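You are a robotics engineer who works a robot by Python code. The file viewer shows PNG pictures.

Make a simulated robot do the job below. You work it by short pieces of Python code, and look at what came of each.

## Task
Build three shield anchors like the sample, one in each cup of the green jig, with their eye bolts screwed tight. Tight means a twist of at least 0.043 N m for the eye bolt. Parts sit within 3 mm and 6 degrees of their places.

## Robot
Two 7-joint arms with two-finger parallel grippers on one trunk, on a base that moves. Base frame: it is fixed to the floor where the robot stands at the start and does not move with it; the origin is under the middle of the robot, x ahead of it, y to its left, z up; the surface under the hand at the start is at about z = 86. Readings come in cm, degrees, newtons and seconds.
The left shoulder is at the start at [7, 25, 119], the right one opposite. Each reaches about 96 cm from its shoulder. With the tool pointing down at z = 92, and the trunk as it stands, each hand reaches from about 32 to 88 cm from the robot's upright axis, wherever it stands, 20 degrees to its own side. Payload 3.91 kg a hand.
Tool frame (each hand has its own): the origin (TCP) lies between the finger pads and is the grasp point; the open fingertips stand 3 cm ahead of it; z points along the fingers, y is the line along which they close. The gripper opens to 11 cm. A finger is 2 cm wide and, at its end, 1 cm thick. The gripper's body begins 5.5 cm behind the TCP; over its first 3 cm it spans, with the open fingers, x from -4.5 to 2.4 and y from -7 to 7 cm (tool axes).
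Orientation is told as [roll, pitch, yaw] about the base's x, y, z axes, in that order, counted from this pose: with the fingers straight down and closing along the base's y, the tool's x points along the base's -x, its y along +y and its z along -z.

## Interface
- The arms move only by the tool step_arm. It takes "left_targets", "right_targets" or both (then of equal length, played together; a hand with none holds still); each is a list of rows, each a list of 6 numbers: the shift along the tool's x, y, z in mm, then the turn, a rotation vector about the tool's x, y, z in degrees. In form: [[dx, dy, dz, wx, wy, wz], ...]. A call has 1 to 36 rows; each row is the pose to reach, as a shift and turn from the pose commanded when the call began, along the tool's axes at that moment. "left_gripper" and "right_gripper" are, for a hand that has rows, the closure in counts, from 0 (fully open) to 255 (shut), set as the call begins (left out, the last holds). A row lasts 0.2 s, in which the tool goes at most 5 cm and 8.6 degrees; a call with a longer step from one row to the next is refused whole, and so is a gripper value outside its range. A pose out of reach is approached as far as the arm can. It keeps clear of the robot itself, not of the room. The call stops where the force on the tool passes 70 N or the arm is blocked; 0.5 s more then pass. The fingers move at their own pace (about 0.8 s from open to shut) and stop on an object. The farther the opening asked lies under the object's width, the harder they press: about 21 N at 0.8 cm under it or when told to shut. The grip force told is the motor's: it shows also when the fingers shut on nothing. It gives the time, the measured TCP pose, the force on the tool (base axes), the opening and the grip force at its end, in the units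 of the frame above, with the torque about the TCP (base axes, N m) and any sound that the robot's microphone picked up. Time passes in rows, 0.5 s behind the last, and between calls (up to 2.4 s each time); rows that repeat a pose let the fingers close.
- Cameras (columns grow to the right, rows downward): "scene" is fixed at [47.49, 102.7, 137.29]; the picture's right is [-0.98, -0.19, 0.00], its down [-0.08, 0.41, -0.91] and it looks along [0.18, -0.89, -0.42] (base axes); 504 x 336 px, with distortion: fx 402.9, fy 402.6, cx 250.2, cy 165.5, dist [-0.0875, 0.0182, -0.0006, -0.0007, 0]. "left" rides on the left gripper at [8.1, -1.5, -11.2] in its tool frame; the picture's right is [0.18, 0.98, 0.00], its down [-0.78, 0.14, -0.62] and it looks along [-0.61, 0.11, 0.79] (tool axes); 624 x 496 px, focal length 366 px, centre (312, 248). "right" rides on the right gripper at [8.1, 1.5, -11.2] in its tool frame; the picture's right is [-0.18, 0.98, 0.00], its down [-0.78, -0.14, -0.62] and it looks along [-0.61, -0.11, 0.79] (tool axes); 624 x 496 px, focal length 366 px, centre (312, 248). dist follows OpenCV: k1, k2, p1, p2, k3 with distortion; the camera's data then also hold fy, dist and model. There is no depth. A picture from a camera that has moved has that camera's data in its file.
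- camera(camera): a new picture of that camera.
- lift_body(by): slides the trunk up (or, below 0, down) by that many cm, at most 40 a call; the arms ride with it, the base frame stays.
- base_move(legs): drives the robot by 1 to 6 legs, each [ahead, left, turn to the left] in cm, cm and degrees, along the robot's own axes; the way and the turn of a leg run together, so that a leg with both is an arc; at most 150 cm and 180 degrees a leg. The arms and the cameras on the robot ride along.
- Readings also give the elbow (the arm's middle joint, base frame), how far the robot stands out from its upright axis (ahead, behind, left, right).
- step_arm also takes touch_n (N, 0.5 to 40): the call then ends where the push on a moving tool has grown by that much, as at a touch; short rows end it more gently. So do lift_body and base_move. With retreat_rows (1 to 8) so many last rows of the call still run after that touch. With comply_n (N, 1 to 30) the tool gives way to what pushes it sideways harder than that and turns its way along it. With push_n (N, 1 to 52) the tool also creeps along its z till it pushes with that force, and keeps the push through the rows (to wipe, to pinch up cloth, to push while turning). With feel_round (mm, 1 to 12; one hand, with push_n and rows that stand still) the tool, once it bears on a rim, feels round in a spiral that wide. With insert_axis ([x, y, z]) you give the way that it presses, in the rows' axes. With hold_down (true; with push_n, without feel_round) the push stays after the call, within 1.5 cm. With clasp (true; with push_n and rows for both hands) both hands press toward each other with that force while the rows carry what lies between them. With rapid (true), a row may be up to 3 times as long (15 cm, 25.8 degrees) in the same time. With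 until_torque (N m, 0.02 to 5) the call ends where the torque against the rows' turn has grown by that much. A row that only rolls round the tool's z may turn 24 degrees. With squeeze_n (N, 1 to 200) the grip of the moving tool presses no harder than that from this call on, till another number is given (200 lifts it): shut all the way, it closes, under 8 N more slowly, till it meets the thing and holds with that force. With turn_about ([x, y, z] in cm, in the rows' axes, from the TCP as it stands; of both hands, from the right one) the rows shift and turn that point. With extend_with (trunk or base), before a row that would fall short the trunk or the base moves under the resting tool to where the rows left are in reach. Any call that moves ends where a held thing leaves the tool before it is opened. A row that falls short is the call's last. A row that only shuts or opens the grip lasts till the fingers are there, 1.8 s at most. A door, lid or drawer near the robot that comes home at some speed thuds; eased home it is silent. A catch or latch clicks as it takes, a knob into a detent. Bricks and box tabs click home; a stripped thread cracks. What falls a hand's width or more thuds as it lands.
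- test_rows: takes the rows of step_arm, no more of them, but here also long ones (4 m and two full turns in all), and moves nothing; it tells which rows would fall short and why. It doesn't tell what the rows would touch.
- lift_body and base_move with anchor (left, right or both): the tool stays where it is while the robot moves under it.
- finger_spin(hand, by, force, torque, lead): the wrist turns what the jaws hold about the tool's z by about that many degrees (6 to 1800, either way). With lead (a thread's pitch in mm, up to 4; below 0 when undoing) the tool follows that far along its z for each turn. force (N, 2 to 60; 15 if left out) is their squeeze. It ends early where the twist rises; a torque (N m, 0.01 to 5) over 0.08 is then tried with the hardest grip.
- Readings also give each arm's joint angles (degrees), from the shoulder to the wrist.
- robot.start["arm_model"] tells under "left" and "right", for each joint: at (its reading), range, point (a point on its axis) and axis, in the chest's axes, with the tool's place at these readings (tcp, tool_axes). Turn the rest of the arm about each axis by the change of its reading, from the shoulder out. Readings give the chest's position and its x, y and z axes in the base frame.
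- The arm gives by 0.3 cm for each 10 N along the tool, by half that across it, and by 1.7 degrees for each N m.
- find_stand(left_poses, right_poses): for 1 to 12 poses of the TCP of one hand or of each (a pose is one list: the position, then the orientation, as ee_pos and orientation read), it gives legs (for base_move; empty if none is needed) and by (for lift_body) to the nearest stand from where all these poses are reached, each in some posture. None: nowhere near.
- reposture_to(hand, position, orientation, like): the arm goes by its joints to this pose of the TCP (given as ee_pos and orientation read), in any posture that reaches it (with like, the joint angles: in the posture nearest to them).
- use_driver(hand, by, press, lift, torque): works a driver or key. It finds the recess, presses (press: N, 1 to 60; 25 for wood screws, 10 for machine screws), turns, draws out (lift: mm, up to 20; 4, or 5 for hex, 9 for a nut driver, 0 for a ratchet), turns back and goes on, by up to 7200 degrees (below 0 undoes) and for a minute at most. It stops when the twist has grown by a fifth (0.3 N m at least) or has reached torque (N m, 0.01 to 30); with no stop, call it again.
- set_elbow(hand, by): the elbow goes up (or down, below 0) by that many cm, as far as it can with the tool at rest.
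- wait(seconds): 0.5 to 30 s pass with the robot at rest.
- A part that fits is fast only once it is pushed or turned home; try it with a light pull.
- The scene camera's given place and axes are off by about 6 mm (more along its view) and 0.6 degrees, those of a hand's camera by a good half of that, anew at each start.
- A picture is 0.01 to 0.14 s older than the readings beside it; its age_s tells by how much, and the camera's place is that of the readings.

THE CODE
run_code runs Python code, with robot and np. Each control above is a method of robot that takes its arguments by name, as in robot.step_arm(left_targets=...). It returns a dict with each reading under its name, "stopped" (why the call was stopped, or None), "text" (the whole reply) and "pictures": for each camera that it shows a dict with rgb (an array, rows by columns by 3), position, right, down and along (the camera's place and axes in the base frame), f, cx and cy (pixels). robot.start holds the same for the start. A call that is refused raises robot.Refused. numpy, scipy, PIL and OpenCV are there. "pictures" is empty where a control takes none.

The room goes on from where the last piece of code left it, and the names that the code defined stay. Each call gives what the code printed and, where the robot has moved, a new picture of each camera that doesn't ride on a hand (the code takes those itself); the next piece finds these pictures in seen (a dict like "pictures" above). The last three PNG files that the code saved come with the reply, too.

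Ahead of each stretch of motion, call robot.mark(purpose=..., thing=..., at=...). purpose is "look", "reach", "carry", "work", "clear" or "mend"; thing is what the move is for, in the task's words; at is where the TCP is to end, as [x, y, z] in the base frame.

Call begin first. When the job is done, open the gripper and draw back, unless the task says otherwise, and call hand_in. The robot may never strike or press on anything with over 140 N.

Request:
begin()

```text
The code runs in /workdir/runs/start0.
time: 0.0
left_ee_pos: [62.87, 14.74, 113.76]
left_orientation: [0.0, 0.1, 0.0]
left_force: [-0.3, -0.2, 0.0]
left_ft_torque: [0.0, -0.04, 0.0]
left_finger_gap: 11.01
left_grasp_force: 0.1
left_joint angles: [92.0, 30.2, -71.8, 88.3, -88.9, 109.1, -121.5]
left_elbow: [42.76, 43.28, 120.73]
right_ee_pos: [45.49, -21.0, 111.31]
right_orientation: [0.1, 0.1, -0.1]
right_force: [0.6, -1.2, -0.4]
right_ft_torque: [-0.02, -0.03, 0.01]
right_finger_gap: 10.98
right_grasp_force: 0.1
right_joint angles: [78.8, 46.6, -56.5, 123.8, -82.3, 115.2, -103.4]
right_elbow: [35.37, -52.92, 114.62]
trunk travel left (down, up): [-62.5, 31.5]
robot x, y, heading: [-0.19, -0.43, 0.1]
stands out: [68.3, 29.0, 51.7, 61.2]
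chest position: [0.49, -0.07, 119.04]
chest axes: [[1.0, 0.0, -0.0041], [0.0, 1.0, 0.0004], [0.0041, -0.0004, 1.0]]
at 0 s; pictures: scene
```

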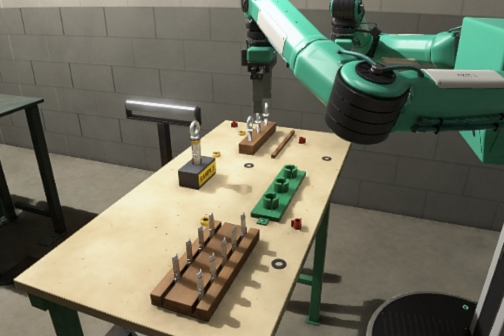

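```python
from PIL import Image
import numpy as np, cv2
print(robot.start.keys())
def save(p,name,scale=1):
    im=Image.fromarray(np.asarray(p['rgb']).astype(np.uint8))
    if scale!=1: im=im.resize((int(im.width*scale),int(im.height*scale)),Image.LANCZOS)
    im.save(name)
P={}
for c in ['scene','left','right']:
    r=robot.camera(camera=c)
    print(r.keys()); p=r['pictures'][c]; P[c]=p
    print({k:v for k,v in p.items() if k!='rgb'})
    save(p,c+'0.png',3 if c=='scene' else 2)
print(robot.start['arm_model'])
```

```text
dict_keys(['stopped', 'text', 'time', 'left_ee_pos', 'left_orientation', 'left_force', 'left_ft_torque', 'left_finger_gap', 'left_grasp_force', 'left_joint angles', 'left_elbow', 'right_ee_pos', 'right_orientation', 'right_force', 'right_ft_torque', 'right_finger_gap', 'right_grasp_force', 'right_joint angles', 'right_elbow', 'trunk travel left (down, up)', 'robot x, y, heading', 'stands out', 'chest position', 'chest axes', 'pictures', 'arm_model'])
dict_keys(['stopped', 'text', 'taken', 'pictures'])
{'position': array([ 47.49, 102.7 , 137.29]), 'right': array([-0.9808, -0.1949,  0.    ]), 'down': array([-0.082 ,  0.4126, -0.9072]), 'along': array([ 0.1768, -0.8898, -0.4206]), 'f': 402.9, 'cx': 250.2, 'cy': 165.5, 'fy': 402.6, 'dist': array([-0.0875,  0.0182, -0.0006, -0.0007,  0.    ]), 'model': 'radial', 'age_s': 0.033}
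dict_keys(['stopped', 'text', 'taken', 'pictures'])
{'position': array([ 54.73,  13.19, 125.26]), 'right': array([-1.798e-01,  9.837e-01,  4.000e-04]), 'down': array([0.7767, 0.1418, 0.6138]), 'along': array([ 0.6038,  0.1107, -0.7895]), 'f': 366.2, 'cx': 312.0, 'cy': 248.0, 'age_s': 0.042}
dict_keys(['stopped', 'text', 'taken', 'pictures'])
{'position': array([ 37.39, -19.57, 122.47]), 'right': array([ 1.768e-01,  9.842e-01, -4.000e-04]), 'down': array([ 0.7765, -0.1392,  0.6145]), 'along': array([ 0.6048, -0.1089, -0.7889]), 'f': 366.2, 'cx': 312.0, 'cy': 248.0, 'age_s': 0.027}
{'left': {'at': [92.05, 30.24, -71.84, 88.32, -88.88, 109.13, -121.47], 'range': [[-66.0, 170.0], [-23.0, 147.0], [-147.0, 147.0], [2.0, 144.0], [-164.0, 164.0], [-115.0, 115.0], [-172.0, 172.0]], 'point': [[6.51, 17.48, 0.05], [6.51, 25.04, 0.05], [16.87, 31.09, 0.46], [41.97, 43.55, 2.08], [49.48, 35.06, 6.06], [61.83, 14.79, 14.4], [61.87, 14.79, 8.9]], 'axis': [[0.0, -1.0, 0.0004], [-0.0399, 0.0004, 0.9992], [-0.8632, -0.5037, -0.0343], [0.1947, -0.2695, -0.9431], [-0.4908, 0.8057, -0.3316], [0.8529, 0.5221, 0.0061], [-0.0073, 0.0003, 1.0]], 'slides': [False, False, False, False, False, False, False], 'tcp': [61.97, 14.79, -4.6], 'tool_axes': [[-1.0, -0.0001, -0.0073], [-0.0001, 1.0, -0.0003], [0.0073, -0.0003, -1.0]]}, 'right': {'at': [78.76, 46.6, -56.51, 123.77, -82.33, 115.19, -103.43], 'range': [[-66.0, 170.0], [-23.0, 147.0], [-147.0, 147.0], [2.0, 144.0], [-164.0, 164.0], [-115.0, 115.0], [-172.0, 172.0]], 'point': [[6.51, -17.4, 0.07], [6.51, -24.96, 0.07], [14.6, -33.68, -1.5], [34.89, -52.87, -4.32], [39.24, -43.02, 0.99], [44.45, -20.87, 11.73], [44.49, -20.87, 6.23]], 'axis': [[0.0, -1.0, 0.0004], [-0.1909, -0.0003, -0.9816], [0.6745, -0.7266, -0.1309], [-0.2343, -0.3789, 0.8953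], [0.207, 0.8804, 0.4267], [-0.9726, 0.2322, -0.0072], [0.0073, -0.0005, -1.0]], 'slides': [False, False, False, False, False, False, False], 'tcp': [44.59, -20.88, -7.27], 'tool_axes': [[-1.0, -0.0001, -0.0073], [-0.0001, 1.0, -0.0005], [0.0073, -0.0005, -1.0]]}}
at 0 s; pictures: scene0.png, left0.png, right0.png
```

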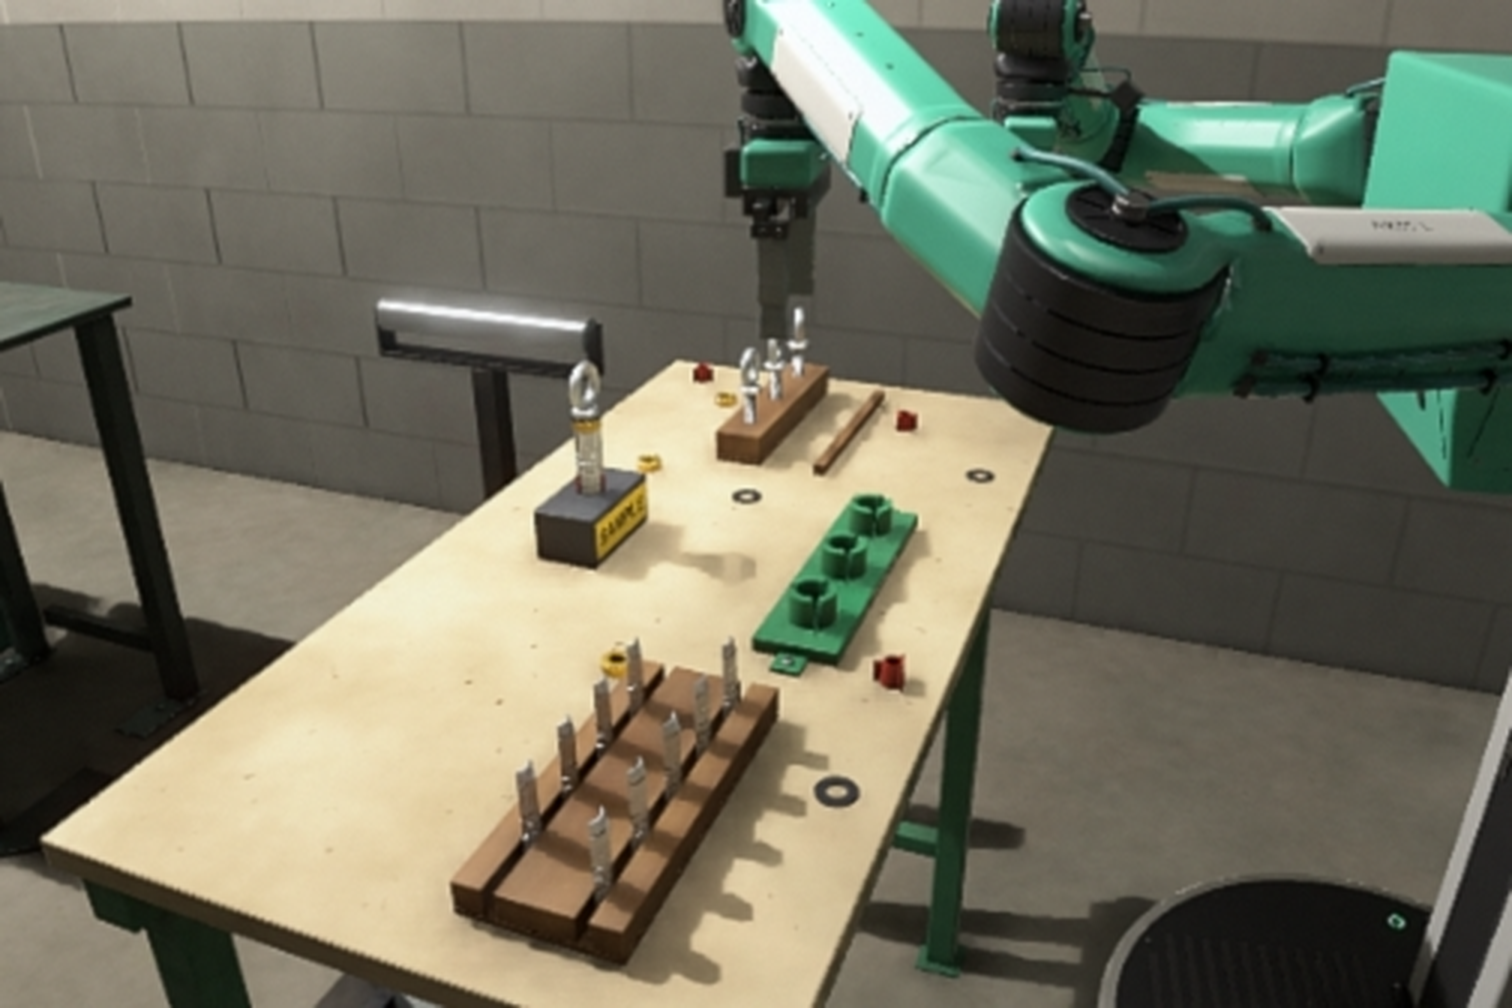

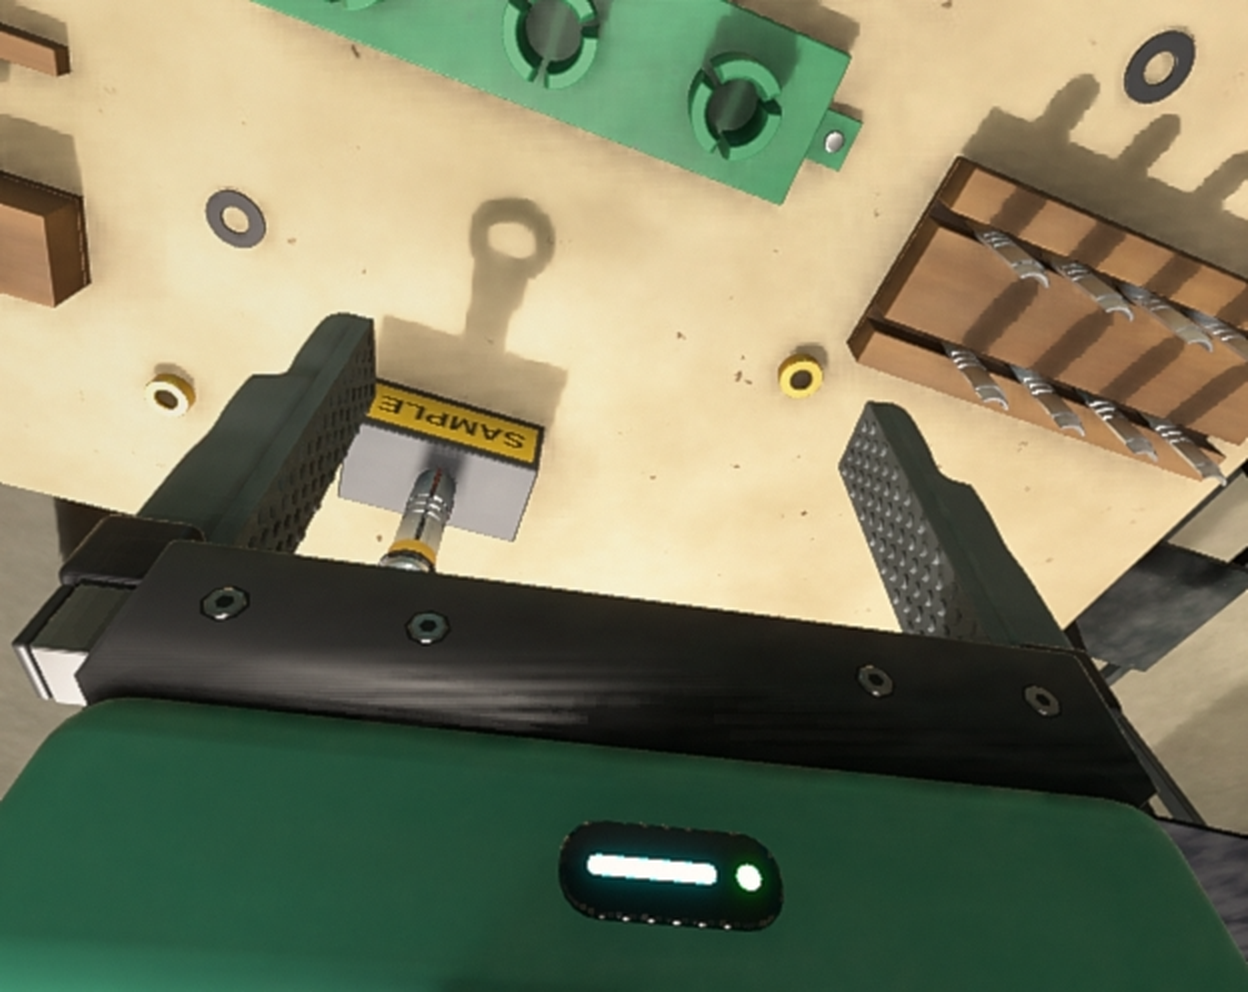

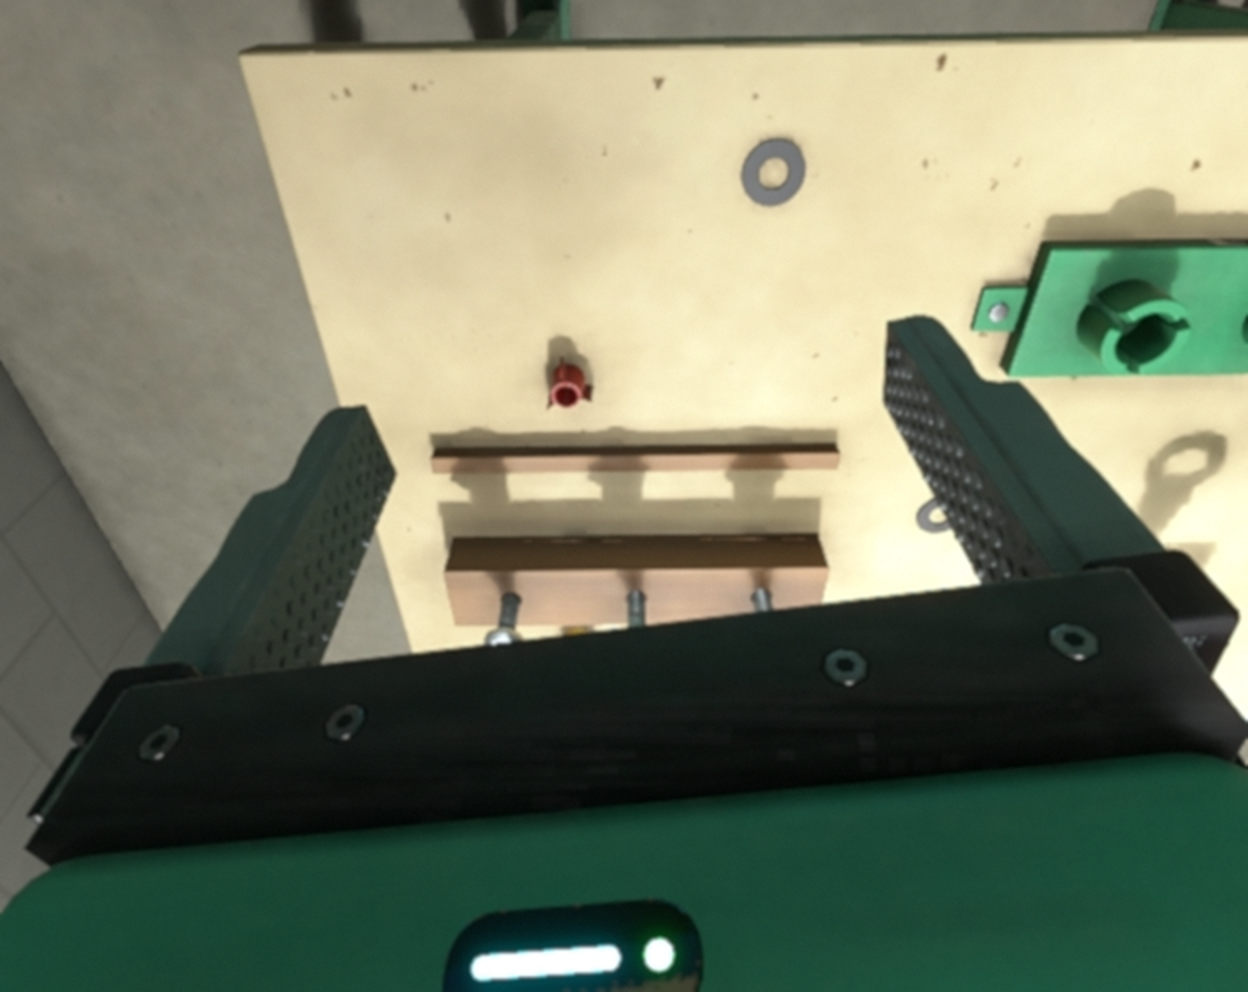

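```python
def crop(p,box,scale,name,grid=False):
    im=Image.fromarray(np.asarray(p['rgb']).astype(np.uint8)).crop(box)
    im=im.resize((int(im.width*scale),int(im.height*scale)),Image.BICUBIC)
    im.save(name); return im
crop(P['scene'],(170,110,230,195),12,'a.png')
crop(P['left'],(160,180,290,300),9,'b.png')
crop(P['left'],(420,70,624,260),6,'c.png')
```

```text
at 0 s; pictures: a.png, b.png, c.png
```

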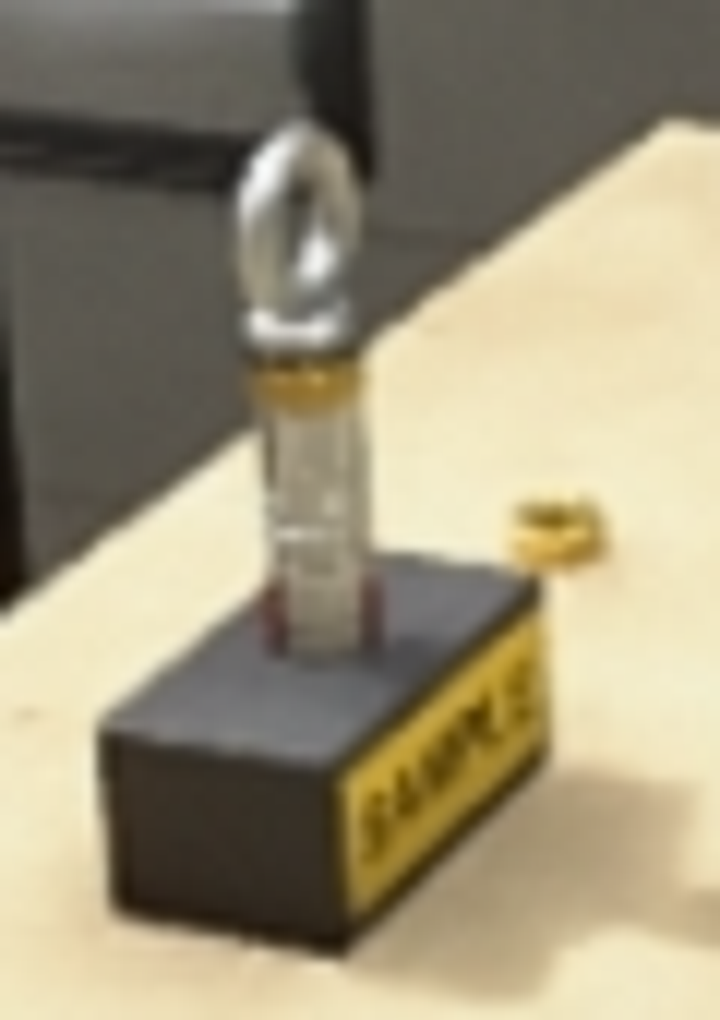

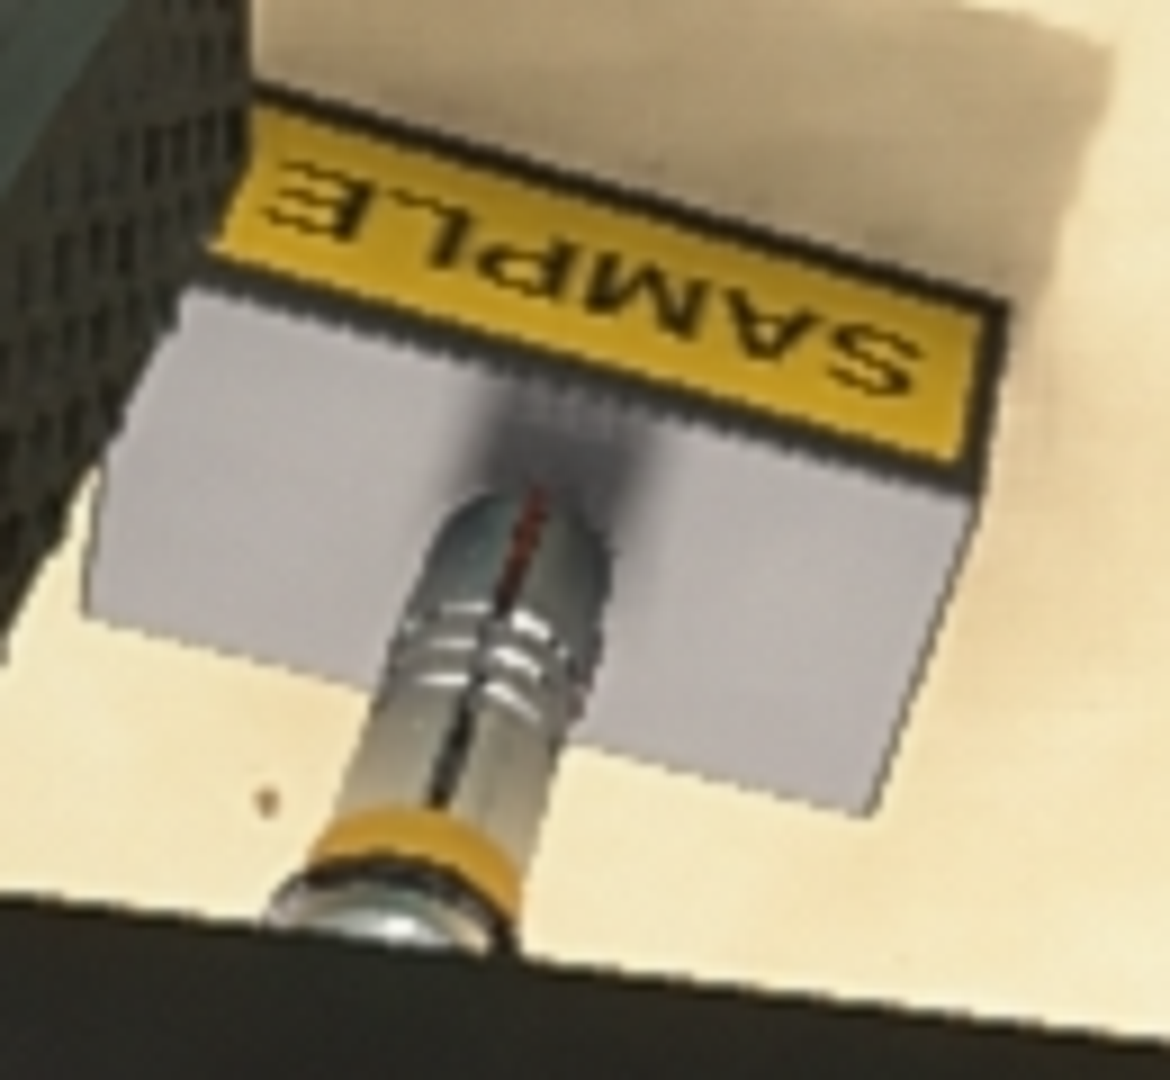

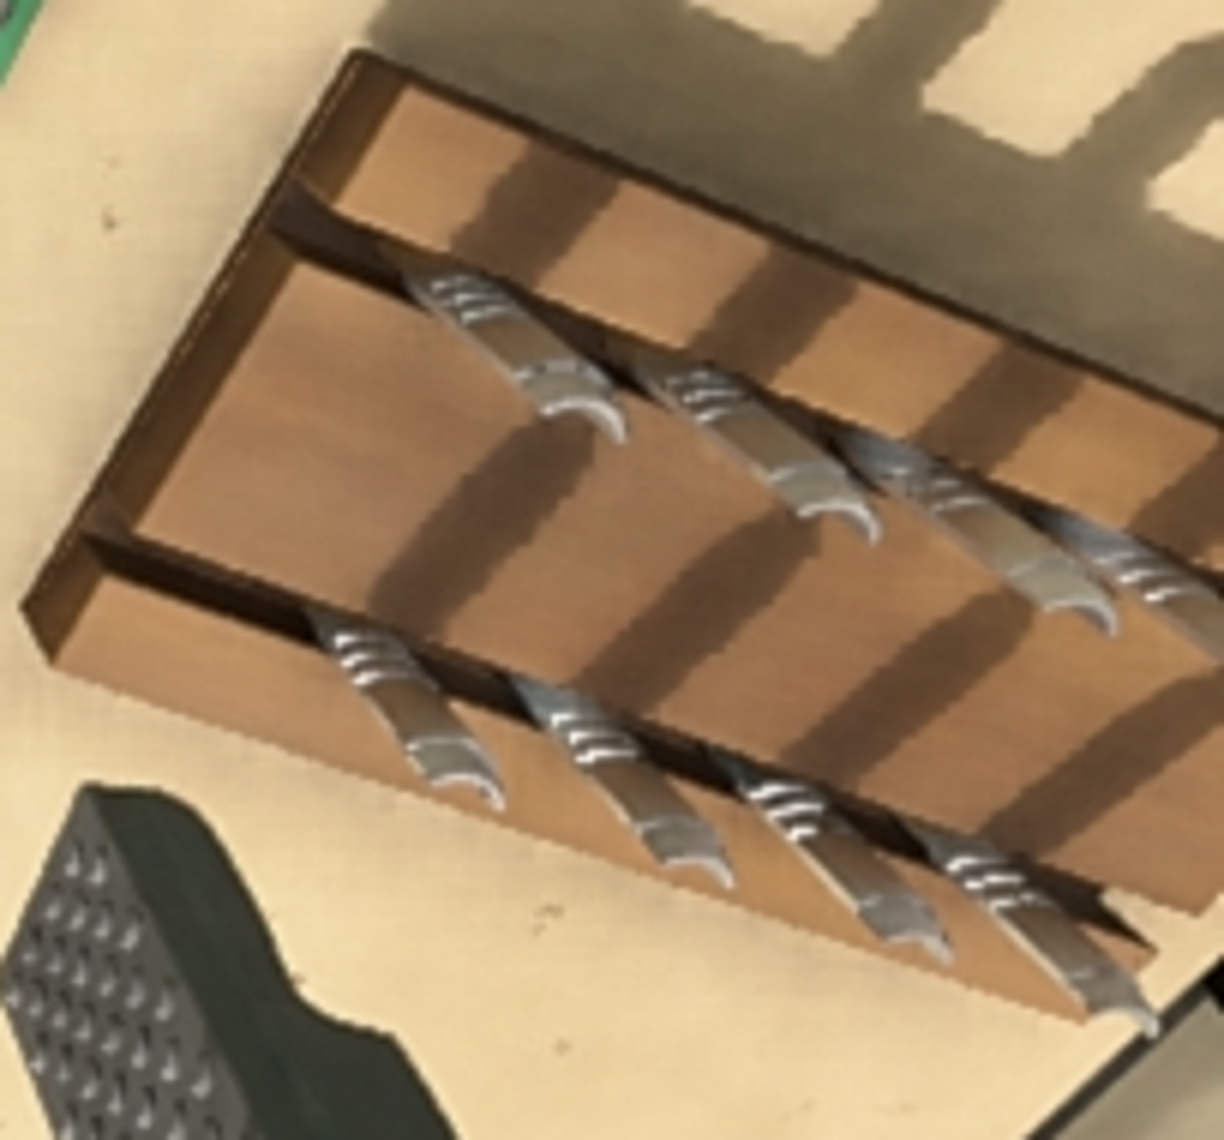

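```python
from scipy.spatial.transform import Rotation as Rot
def ray(p,u,v):
    if 'dist' in p and p.get('dist') is not None:
        K=np.array([[p['f'],0,p['cx']],[0,p.get('fy',p['f']),p['cy']],[0,0,1.]])
        x,y=cv2.undistortPoints(np.array([[[u,v]]],float),K,np.array(p['dist'],float))[0,0]
    else:
        x=(u-p['cx'])/p['f']; y=(v-p['cy'])/p['f']
    d=np.array(p['along'])+x*np.array(p['right'])+y*np.array(p['down'])
    return np.array(p['position'],float),d/np.linalg.norm(d)
def onz(p,u,v,z):
    o,d=ray(p,u,v); return o+d*(z-o[2])/d[2]
def proj(p,X):
    X=np.atleast_2d(np.array(X,float))-p['position']
    c=np.stack([X@p['right'],X@p['down'],X@p['along']],1)
    if 'dist' in p and p.get('dist') is not None:
        K=np.array([[p['f'],0,p['cx']],[0,p.get('fy',p['f']),p['cy']],[0,0,1.]])
        return cv2.projectPoints(c,np.zeros(3),np.zeros(3),K,np.array(p['dist'],float))[0][:,0]
    return np.stack([p['cx']+p['f']*c[:,0]/c[:,2],p['cy']+p['f']*c[:,1]/c[:,2]],1)
def tri(obs):
    A=np.zeros((3,3));b=np.zeros(3)
    for p,u,v in obs:
        o,d=ray(p,u,v);M=np.eye(3)-np.outer(d,d);A+=M;b+=M@o
    X=np.linalg.solve(A,b)
    return X,[np.round(proj(p,X)[0]-[u,v],1) for p,u,v in obs]
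S,L,R=P['scene'],P['left'],P['right']
np.set_printoptions(precision=2,suppress=True,linewidth=160)
print('washer mid',tri([(S,747/3,496/3),(L,236/2,218/2),(R,935/2,515/2)]))
print('washer right',tri([(S,980/3,476/3),(R,773/2,172/2)]))
print('washer left',tri([(S,837/3,791/3),(L,1159/2,67/2)]))
print('ring left',tri([(S,616/3,660/3),(L,801/2,377/2)]))
print('ring mid',tri([(S,649/3,461/3),(L,169/2,397/2)]))
print('cone',tri([(S,907/3,413/3),(R,566/2,394/2)]))
print('cup L',tri([(S,813/3,588/3),(L,735/2,108/2)]))
print('cup M',tri([(S,844/3,542/3),(L,551/2,33/2)]))
print('cup R',tri([(S,871/3,502/3),(R,1143/2,333/2)]))
for n,(u,v) in dict(cone1=(702,376),cone2=(906,424),cone3=(890,680),ring1=(726,400),ring2=(649,464),ring3=(616,665),w1=(747,496),w2=(980,476),w3=(837,791),
  tA=(42,840),tB=(678,361),tC=(1052,428),strip0=(818,473),strip1=(882,398),rack0=(755,463),rack1=(718,459)).items():
    print(n,onz(S,u/3,v/3,86))
crop(S,(215,95,345,175),10,'a.png')
crop(S,(190,155,320,275),10,'b.png')
crop(L,(230,0,440,110),7,'c.png')
```

```text
washer mid (array([69.82, -4.98, 86.34]), [array([-1.8,  0. ]), array([-5.4, -3.7]), array([ 2.8, -2. ])])
washer right (array([ 46.9 , -14.37,  86.66]), [array([-1.5, -0.6]), array([ 0.2, -6.1])])
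washer left (array([54.85, 38.66, 85.97]), [array([-2.4, -0.3]), array([ 2.7, -6. ])])
ring left (array([73.26, 27.22, 86.84]), [array([-0.8, -0.4]), array([ 0.3, -1.8])])
ring mid (array([80.72, -9.09, 87.7 ]), [array([-0.6, -0.5]), array([ 0.3, -2. ])])
cone (array([ 55.43, -25.91,  88.8 ]), [array([-1.2, -0.8]), array([-0.1, -4.6])])
cup L (array([59.48, 18.97, 90.17]), [array([-1.8, -0.4]), array([ 1. , -5.8])])
cup M (array([58.1 , 10.89, 90.37]), [array([-1.9, -0.3]), array([ 0.4, -7.4])])
cup R (array([56.46,  1.94, 90.26]), [array([-0.8, -0.5]), array([ 0.3, -2.9])])
cone1 [ 82.37 -40.77  86.  ]
cone2 [ 55.25 -28.97  86.  ]
cone3 [52.15 24.75 86.  ]
ring1 [ 77.45 -32.69  86.  ]
ring2 [ 81.34 -11.81  86.  ]
ring3 [73.23 26.79 86.  ]
w1 [69.43 -5.85 86.  ]
w2 [ 46.4  -15.53  86.  ]
w3 [54.36 38.7  86.  ]
tA [103.26  54.3   86.  ]
tB [ 86.91 -46.07  86.  ]
tC [ 38.51 -31.09  86.  ]
strip0 [ 63.23 -12.97  86.  ]
strip1 [ 58.84 -37.14  86.  ]
rack0 [ 70.25 -14.29  86.  ]
rack1 [ 74.39 -14.58  86.  ]
at 0 s; pictures: a.png, b.png, c.png
```

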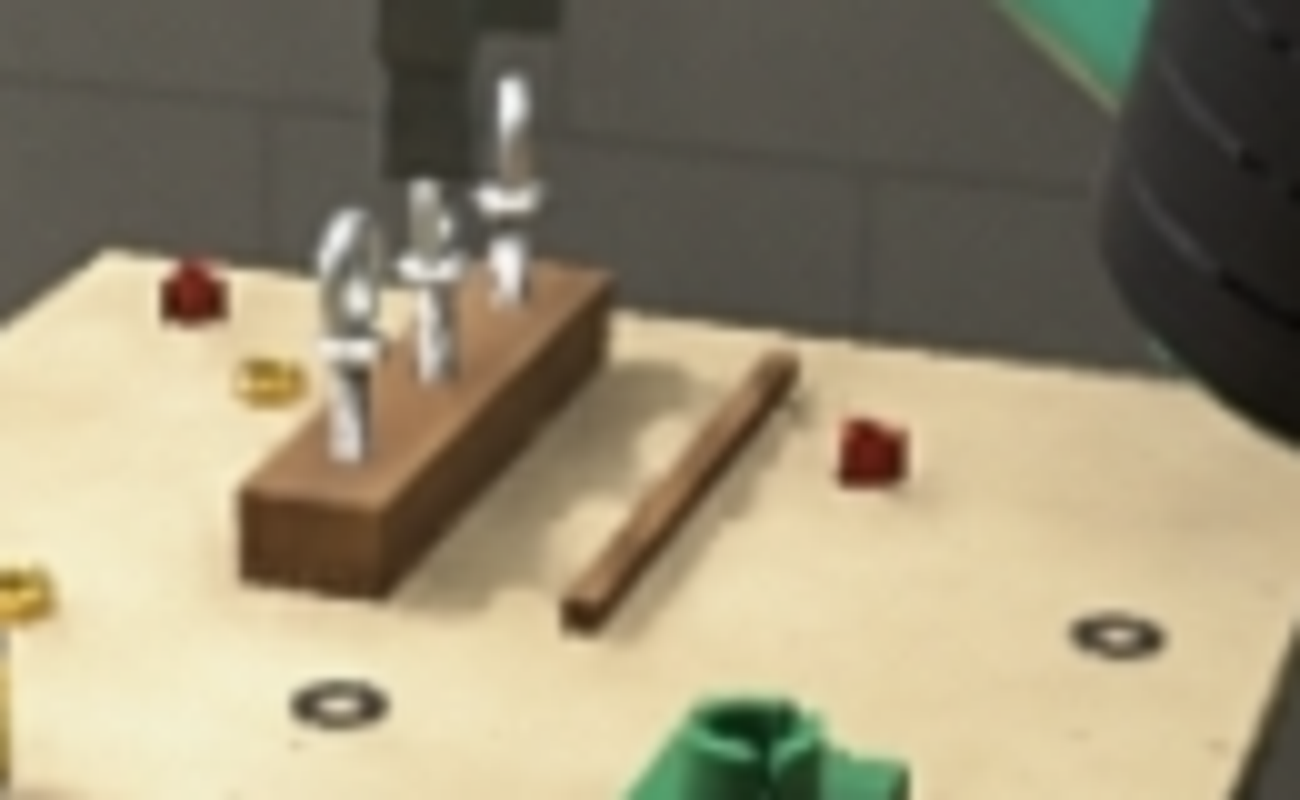

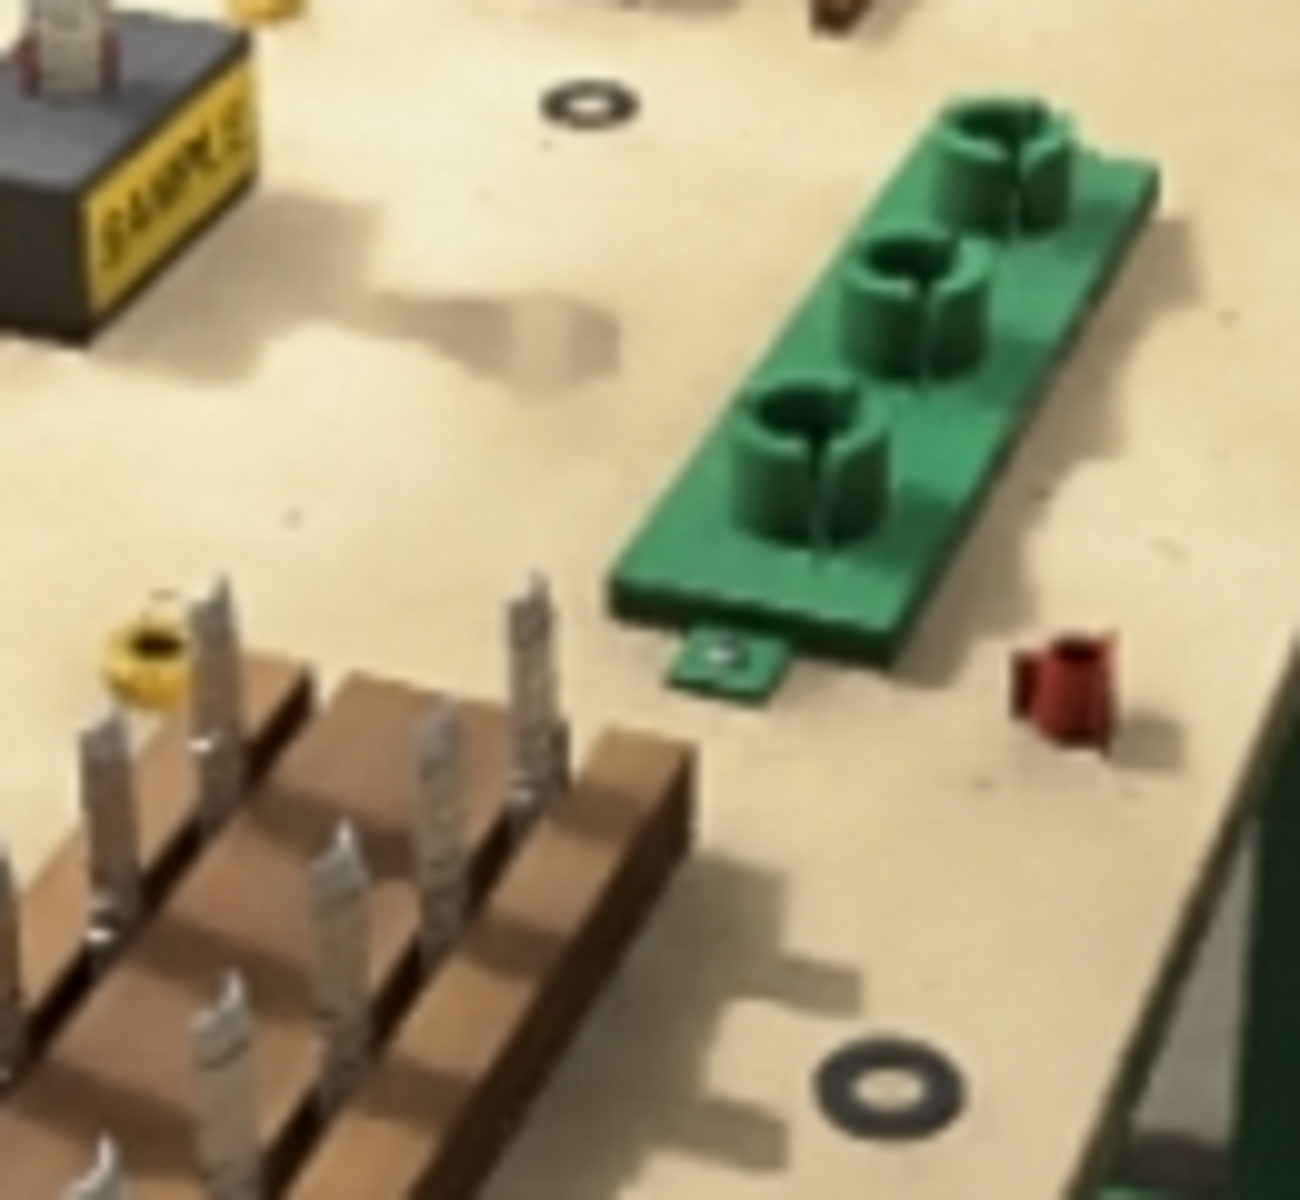

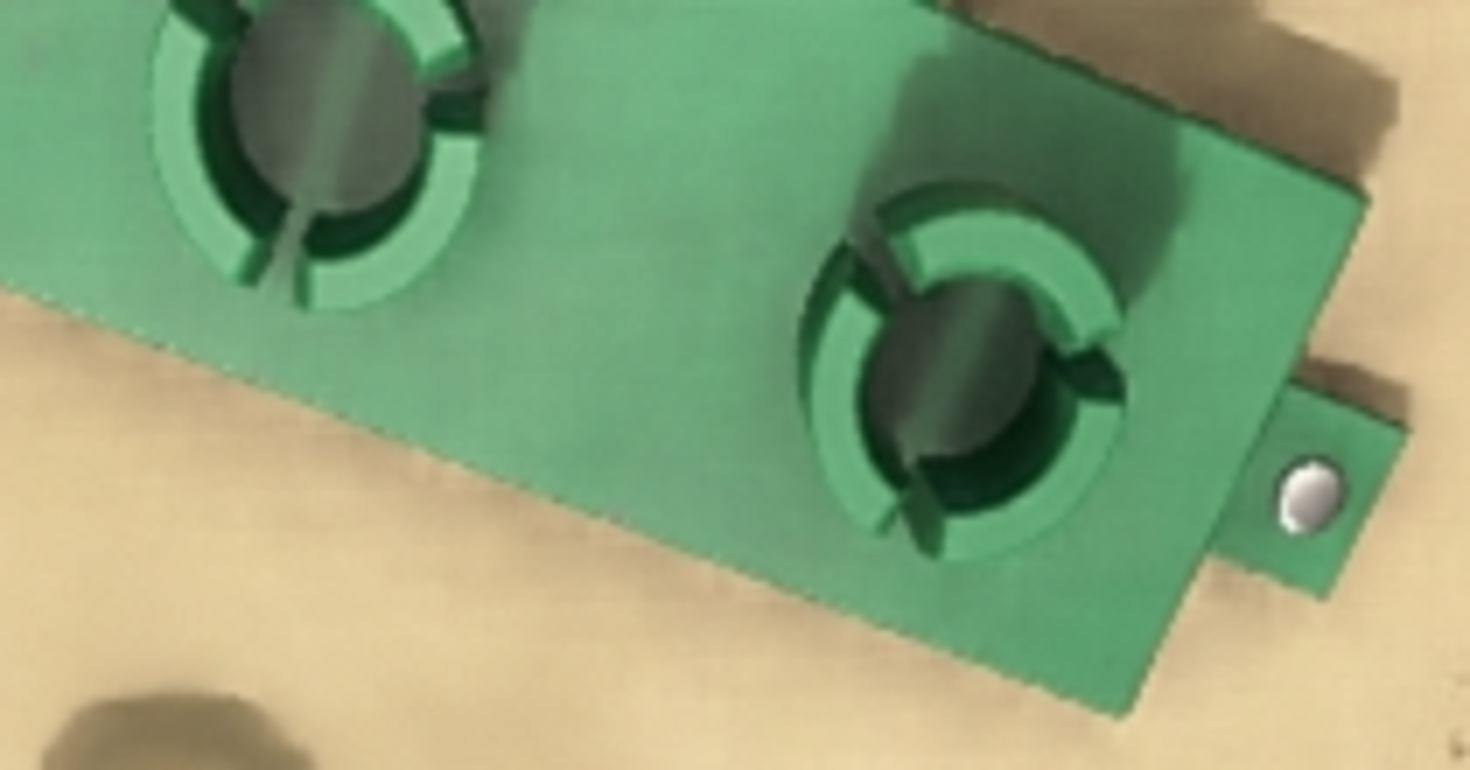

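```python
def shot(c,n=1):
    ims=[]
    for i in range(n):
        r=robot.camera(camera=c); p=r['pictures'][c]; ims.append(np.asarray(p['rgb']).astype(np.float32))
    p=dict(p); p['rgb']=np.mean(ims,0); p['cam']=c
    shot.r=r; shot.sd=np.std(ims,0).mean()
    return p
for c in ['left','right','scene']:
    for k in range(2):
        p=shot(c,4); print(c,p['position'],p['right'],p['along'],shot.sd)
    print(shot.r['text'],shot.r['taken'])
    P[c]=p
S,L,R=P['scene'],P['left'],P['right']
print({k:v for k,v in robot.start.items() if k not in('pictures','arm_model','text')})
print([m for m in dir(robot) if not m.startswith('_')])
crop(R,(255,160,315,220),16,'a.png')
crop(R,(520,125,610,200),12,'b.png')
a=crop(L,(65,178,105,218),14,'c.png'); b=crop(L,(380,168,420,208),14,'c.png')
im=Image.new('RGB',(1120,560)); im.paste(a,(0,0)); im.paste(b,(560,0)); im.save('c.png')
```

```text
left [ 54.73  13.19 125.26] [-0.18  0.98  0.  ] [ 0.6   0.11 -0.79] 7.022771
left [ 54.73  13.19 125.26] [-0.18  0.98  0.  ] [ 0.6   0.11 -0.79] 4.87032
taken 
right [ 37.39 -19.57 122.47] [ 0.18  0.98 -0.  ] [ 0.6  -0.11 -0.79] 6.105273
right [ 37.39 -19.57 122.47] [ 0.18  0.98 -0.  ] [ 0.6  -0.11 -0.79] 2.8155382
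taken 
scene [ 47.49 102.7  137.29] [-0.98 -0.19  0.  ] [ 0.18 -0.89 -0.42] 0.6028908
scene [ 47.49 102.7  137.29] [-0.98 -0.19  0.  ] [ 0.18 -0.89 -0.42] 0.60335964
taken 
{'stopped': None, 'time': 0.0, 'left_ee_pos': [62.87, 14.74, 113.76], 'left_orientation': [0.0, 0.1, 0.0], 'left_force': [-0.3, -0.2, 0.0], 'left_ft_torque': [0.0, -0.04, 0.0], 'left_finger_gap': 11.01, 'left_grasp_force': 0.1, 'left_joint angles': [92.0, 30.2, -71.8, 88.3, -88.9, 109.1, -121.5], 'left_elbow': [42.76, 43.28, 120.73], 'right_ee_pos': [45.49, -21.0, 111.31], 'right_orientation': [0.1, 0.1, -0.1], 'right_force': [0.6, -1.2, -0.4], 'right_ft_torque': [-0.02, -0.03, 0.01], 'right_finger_gap': 10.98, 'right_grasp_force': 0.1, 'right_joint angles': [78.8, 46.6, -56.5, 123.8, -82.3, 115.2, -103.4], 'right_elbow': [35.37, -52.92, 114.62], 'trunk travel left (down, up)': [-62.5, 31.5], 'robot x, y, heading': [-0.19, -0.43, 0.1], 'stands out': [68.3, 29.0, 51.7, 61.2], 'chest position': [0.49, -0.07, 119.04], 'chest axes': [[1.0, 0.0, -0.0041], [0.0, 1.0, 0.0004], [0.0041, -0.0004, 1.0]]}
['Refused', 'start']
at 0 s; pictures: a.png, b.png, c.png
```

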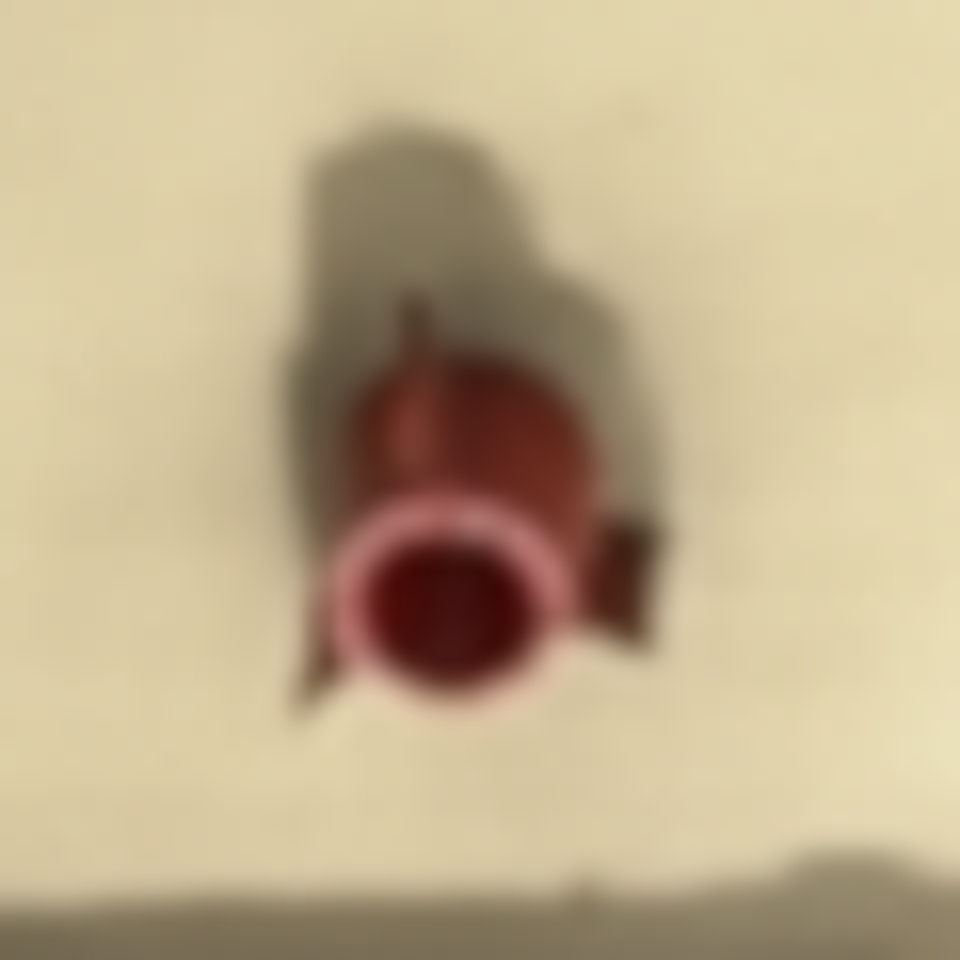

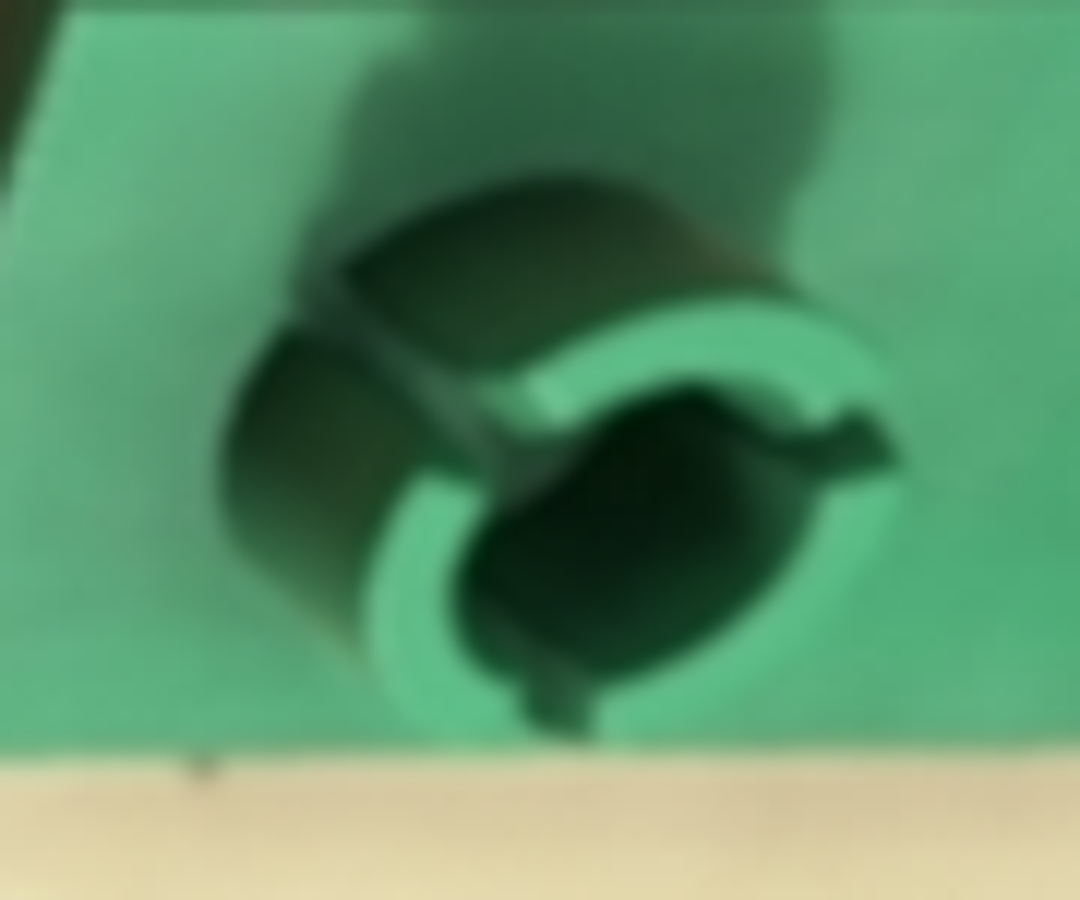

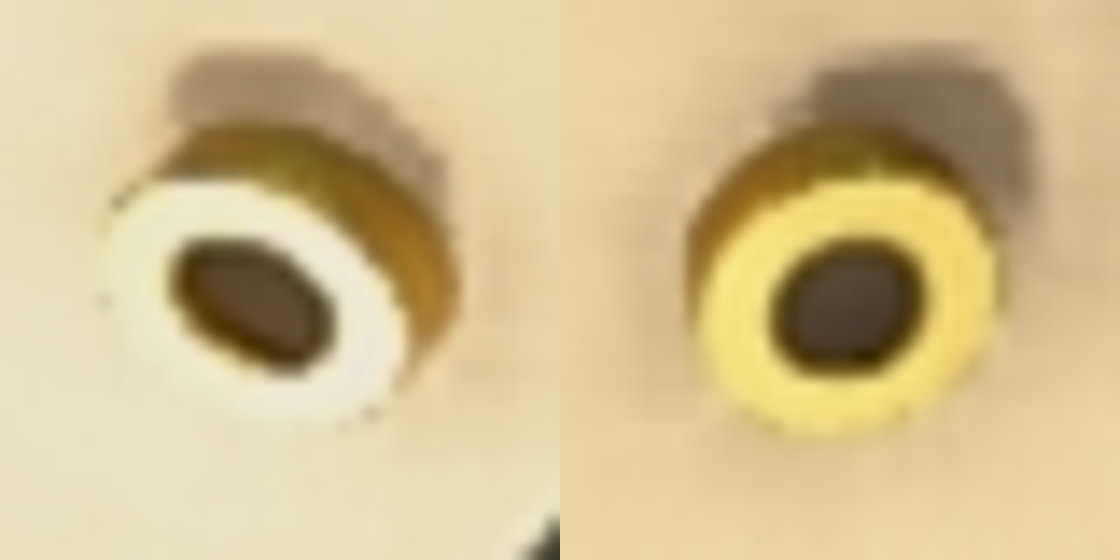

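```python
from PIL import ImageDraw
def ortho(p,c,half,z,ppc=100,name=None,grid=1.0,gain=None):
    # top view: picture up = +x, picture left = +y
    hx,hy=(half,half) if np.isscalar(half) else half
    H=int(2*hx*ppc);W=int(2*hy*ppc)
    xs=c[0]+hx-(np.arange(H)+.5)/ppc; ys=c[1]+hy-(np.arange(W)+.5)/ppc
    X,Y=np.meshgrid(xs,ys,indexing='ij')
    uv=proj(p,np.stack([X.ravel(),Y.ravel(),np.full(X.size,z)],1)).astype(np.float32)
    im=cv2.remap(np.asarray(p['rgb']).astype(np.float32),uv[:,0].reshape(H,W),uv[:,1].reshape(H,W),cv2.INTER_CUBIC)
    if gain: im=255*(np.clip(im,0,255)/255)**gain
    im=Image.fromarray(np.clip(im,0,255).astype(np.uint8))
    if grid:
        d=ImageDraw.Draw(im,'RGBA')
        for x in np.arange(np.ceil((c[0]-hx)/grid)*grid,c[0]+hx,grid):
            r=(c[0]+hx-x)*ppc; d.line([(0,r),(W,r)],fill=(0,0,255,70)); d.text((2,r),'%.1f'%x,fill=(255,0,0,255))
        for y in np.arange(np.ceil((c[1]-hy)/grid)*grid,c[1]+hy,grid):
            r=(c[1]+hy-y)*ppc; d.line([(r,0),(r,H)],fill=(0,0,255,70)); d.text((r+2,2),'%.1f'%y,fill=(255,0,0,255))
    if name: im.save(name)
    return im
ortho(L,(68,16),(20,32),86,22,'a.png',grid=5)
ortho(R,(58,-16),(22,27),86,22,'b.png',grid=5)
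ortho(L,(59,15),(5,9),89.5,80,'c.png',grid=1)
```

```text
at 0 s; pictures: a.png, b.png, c.png
```

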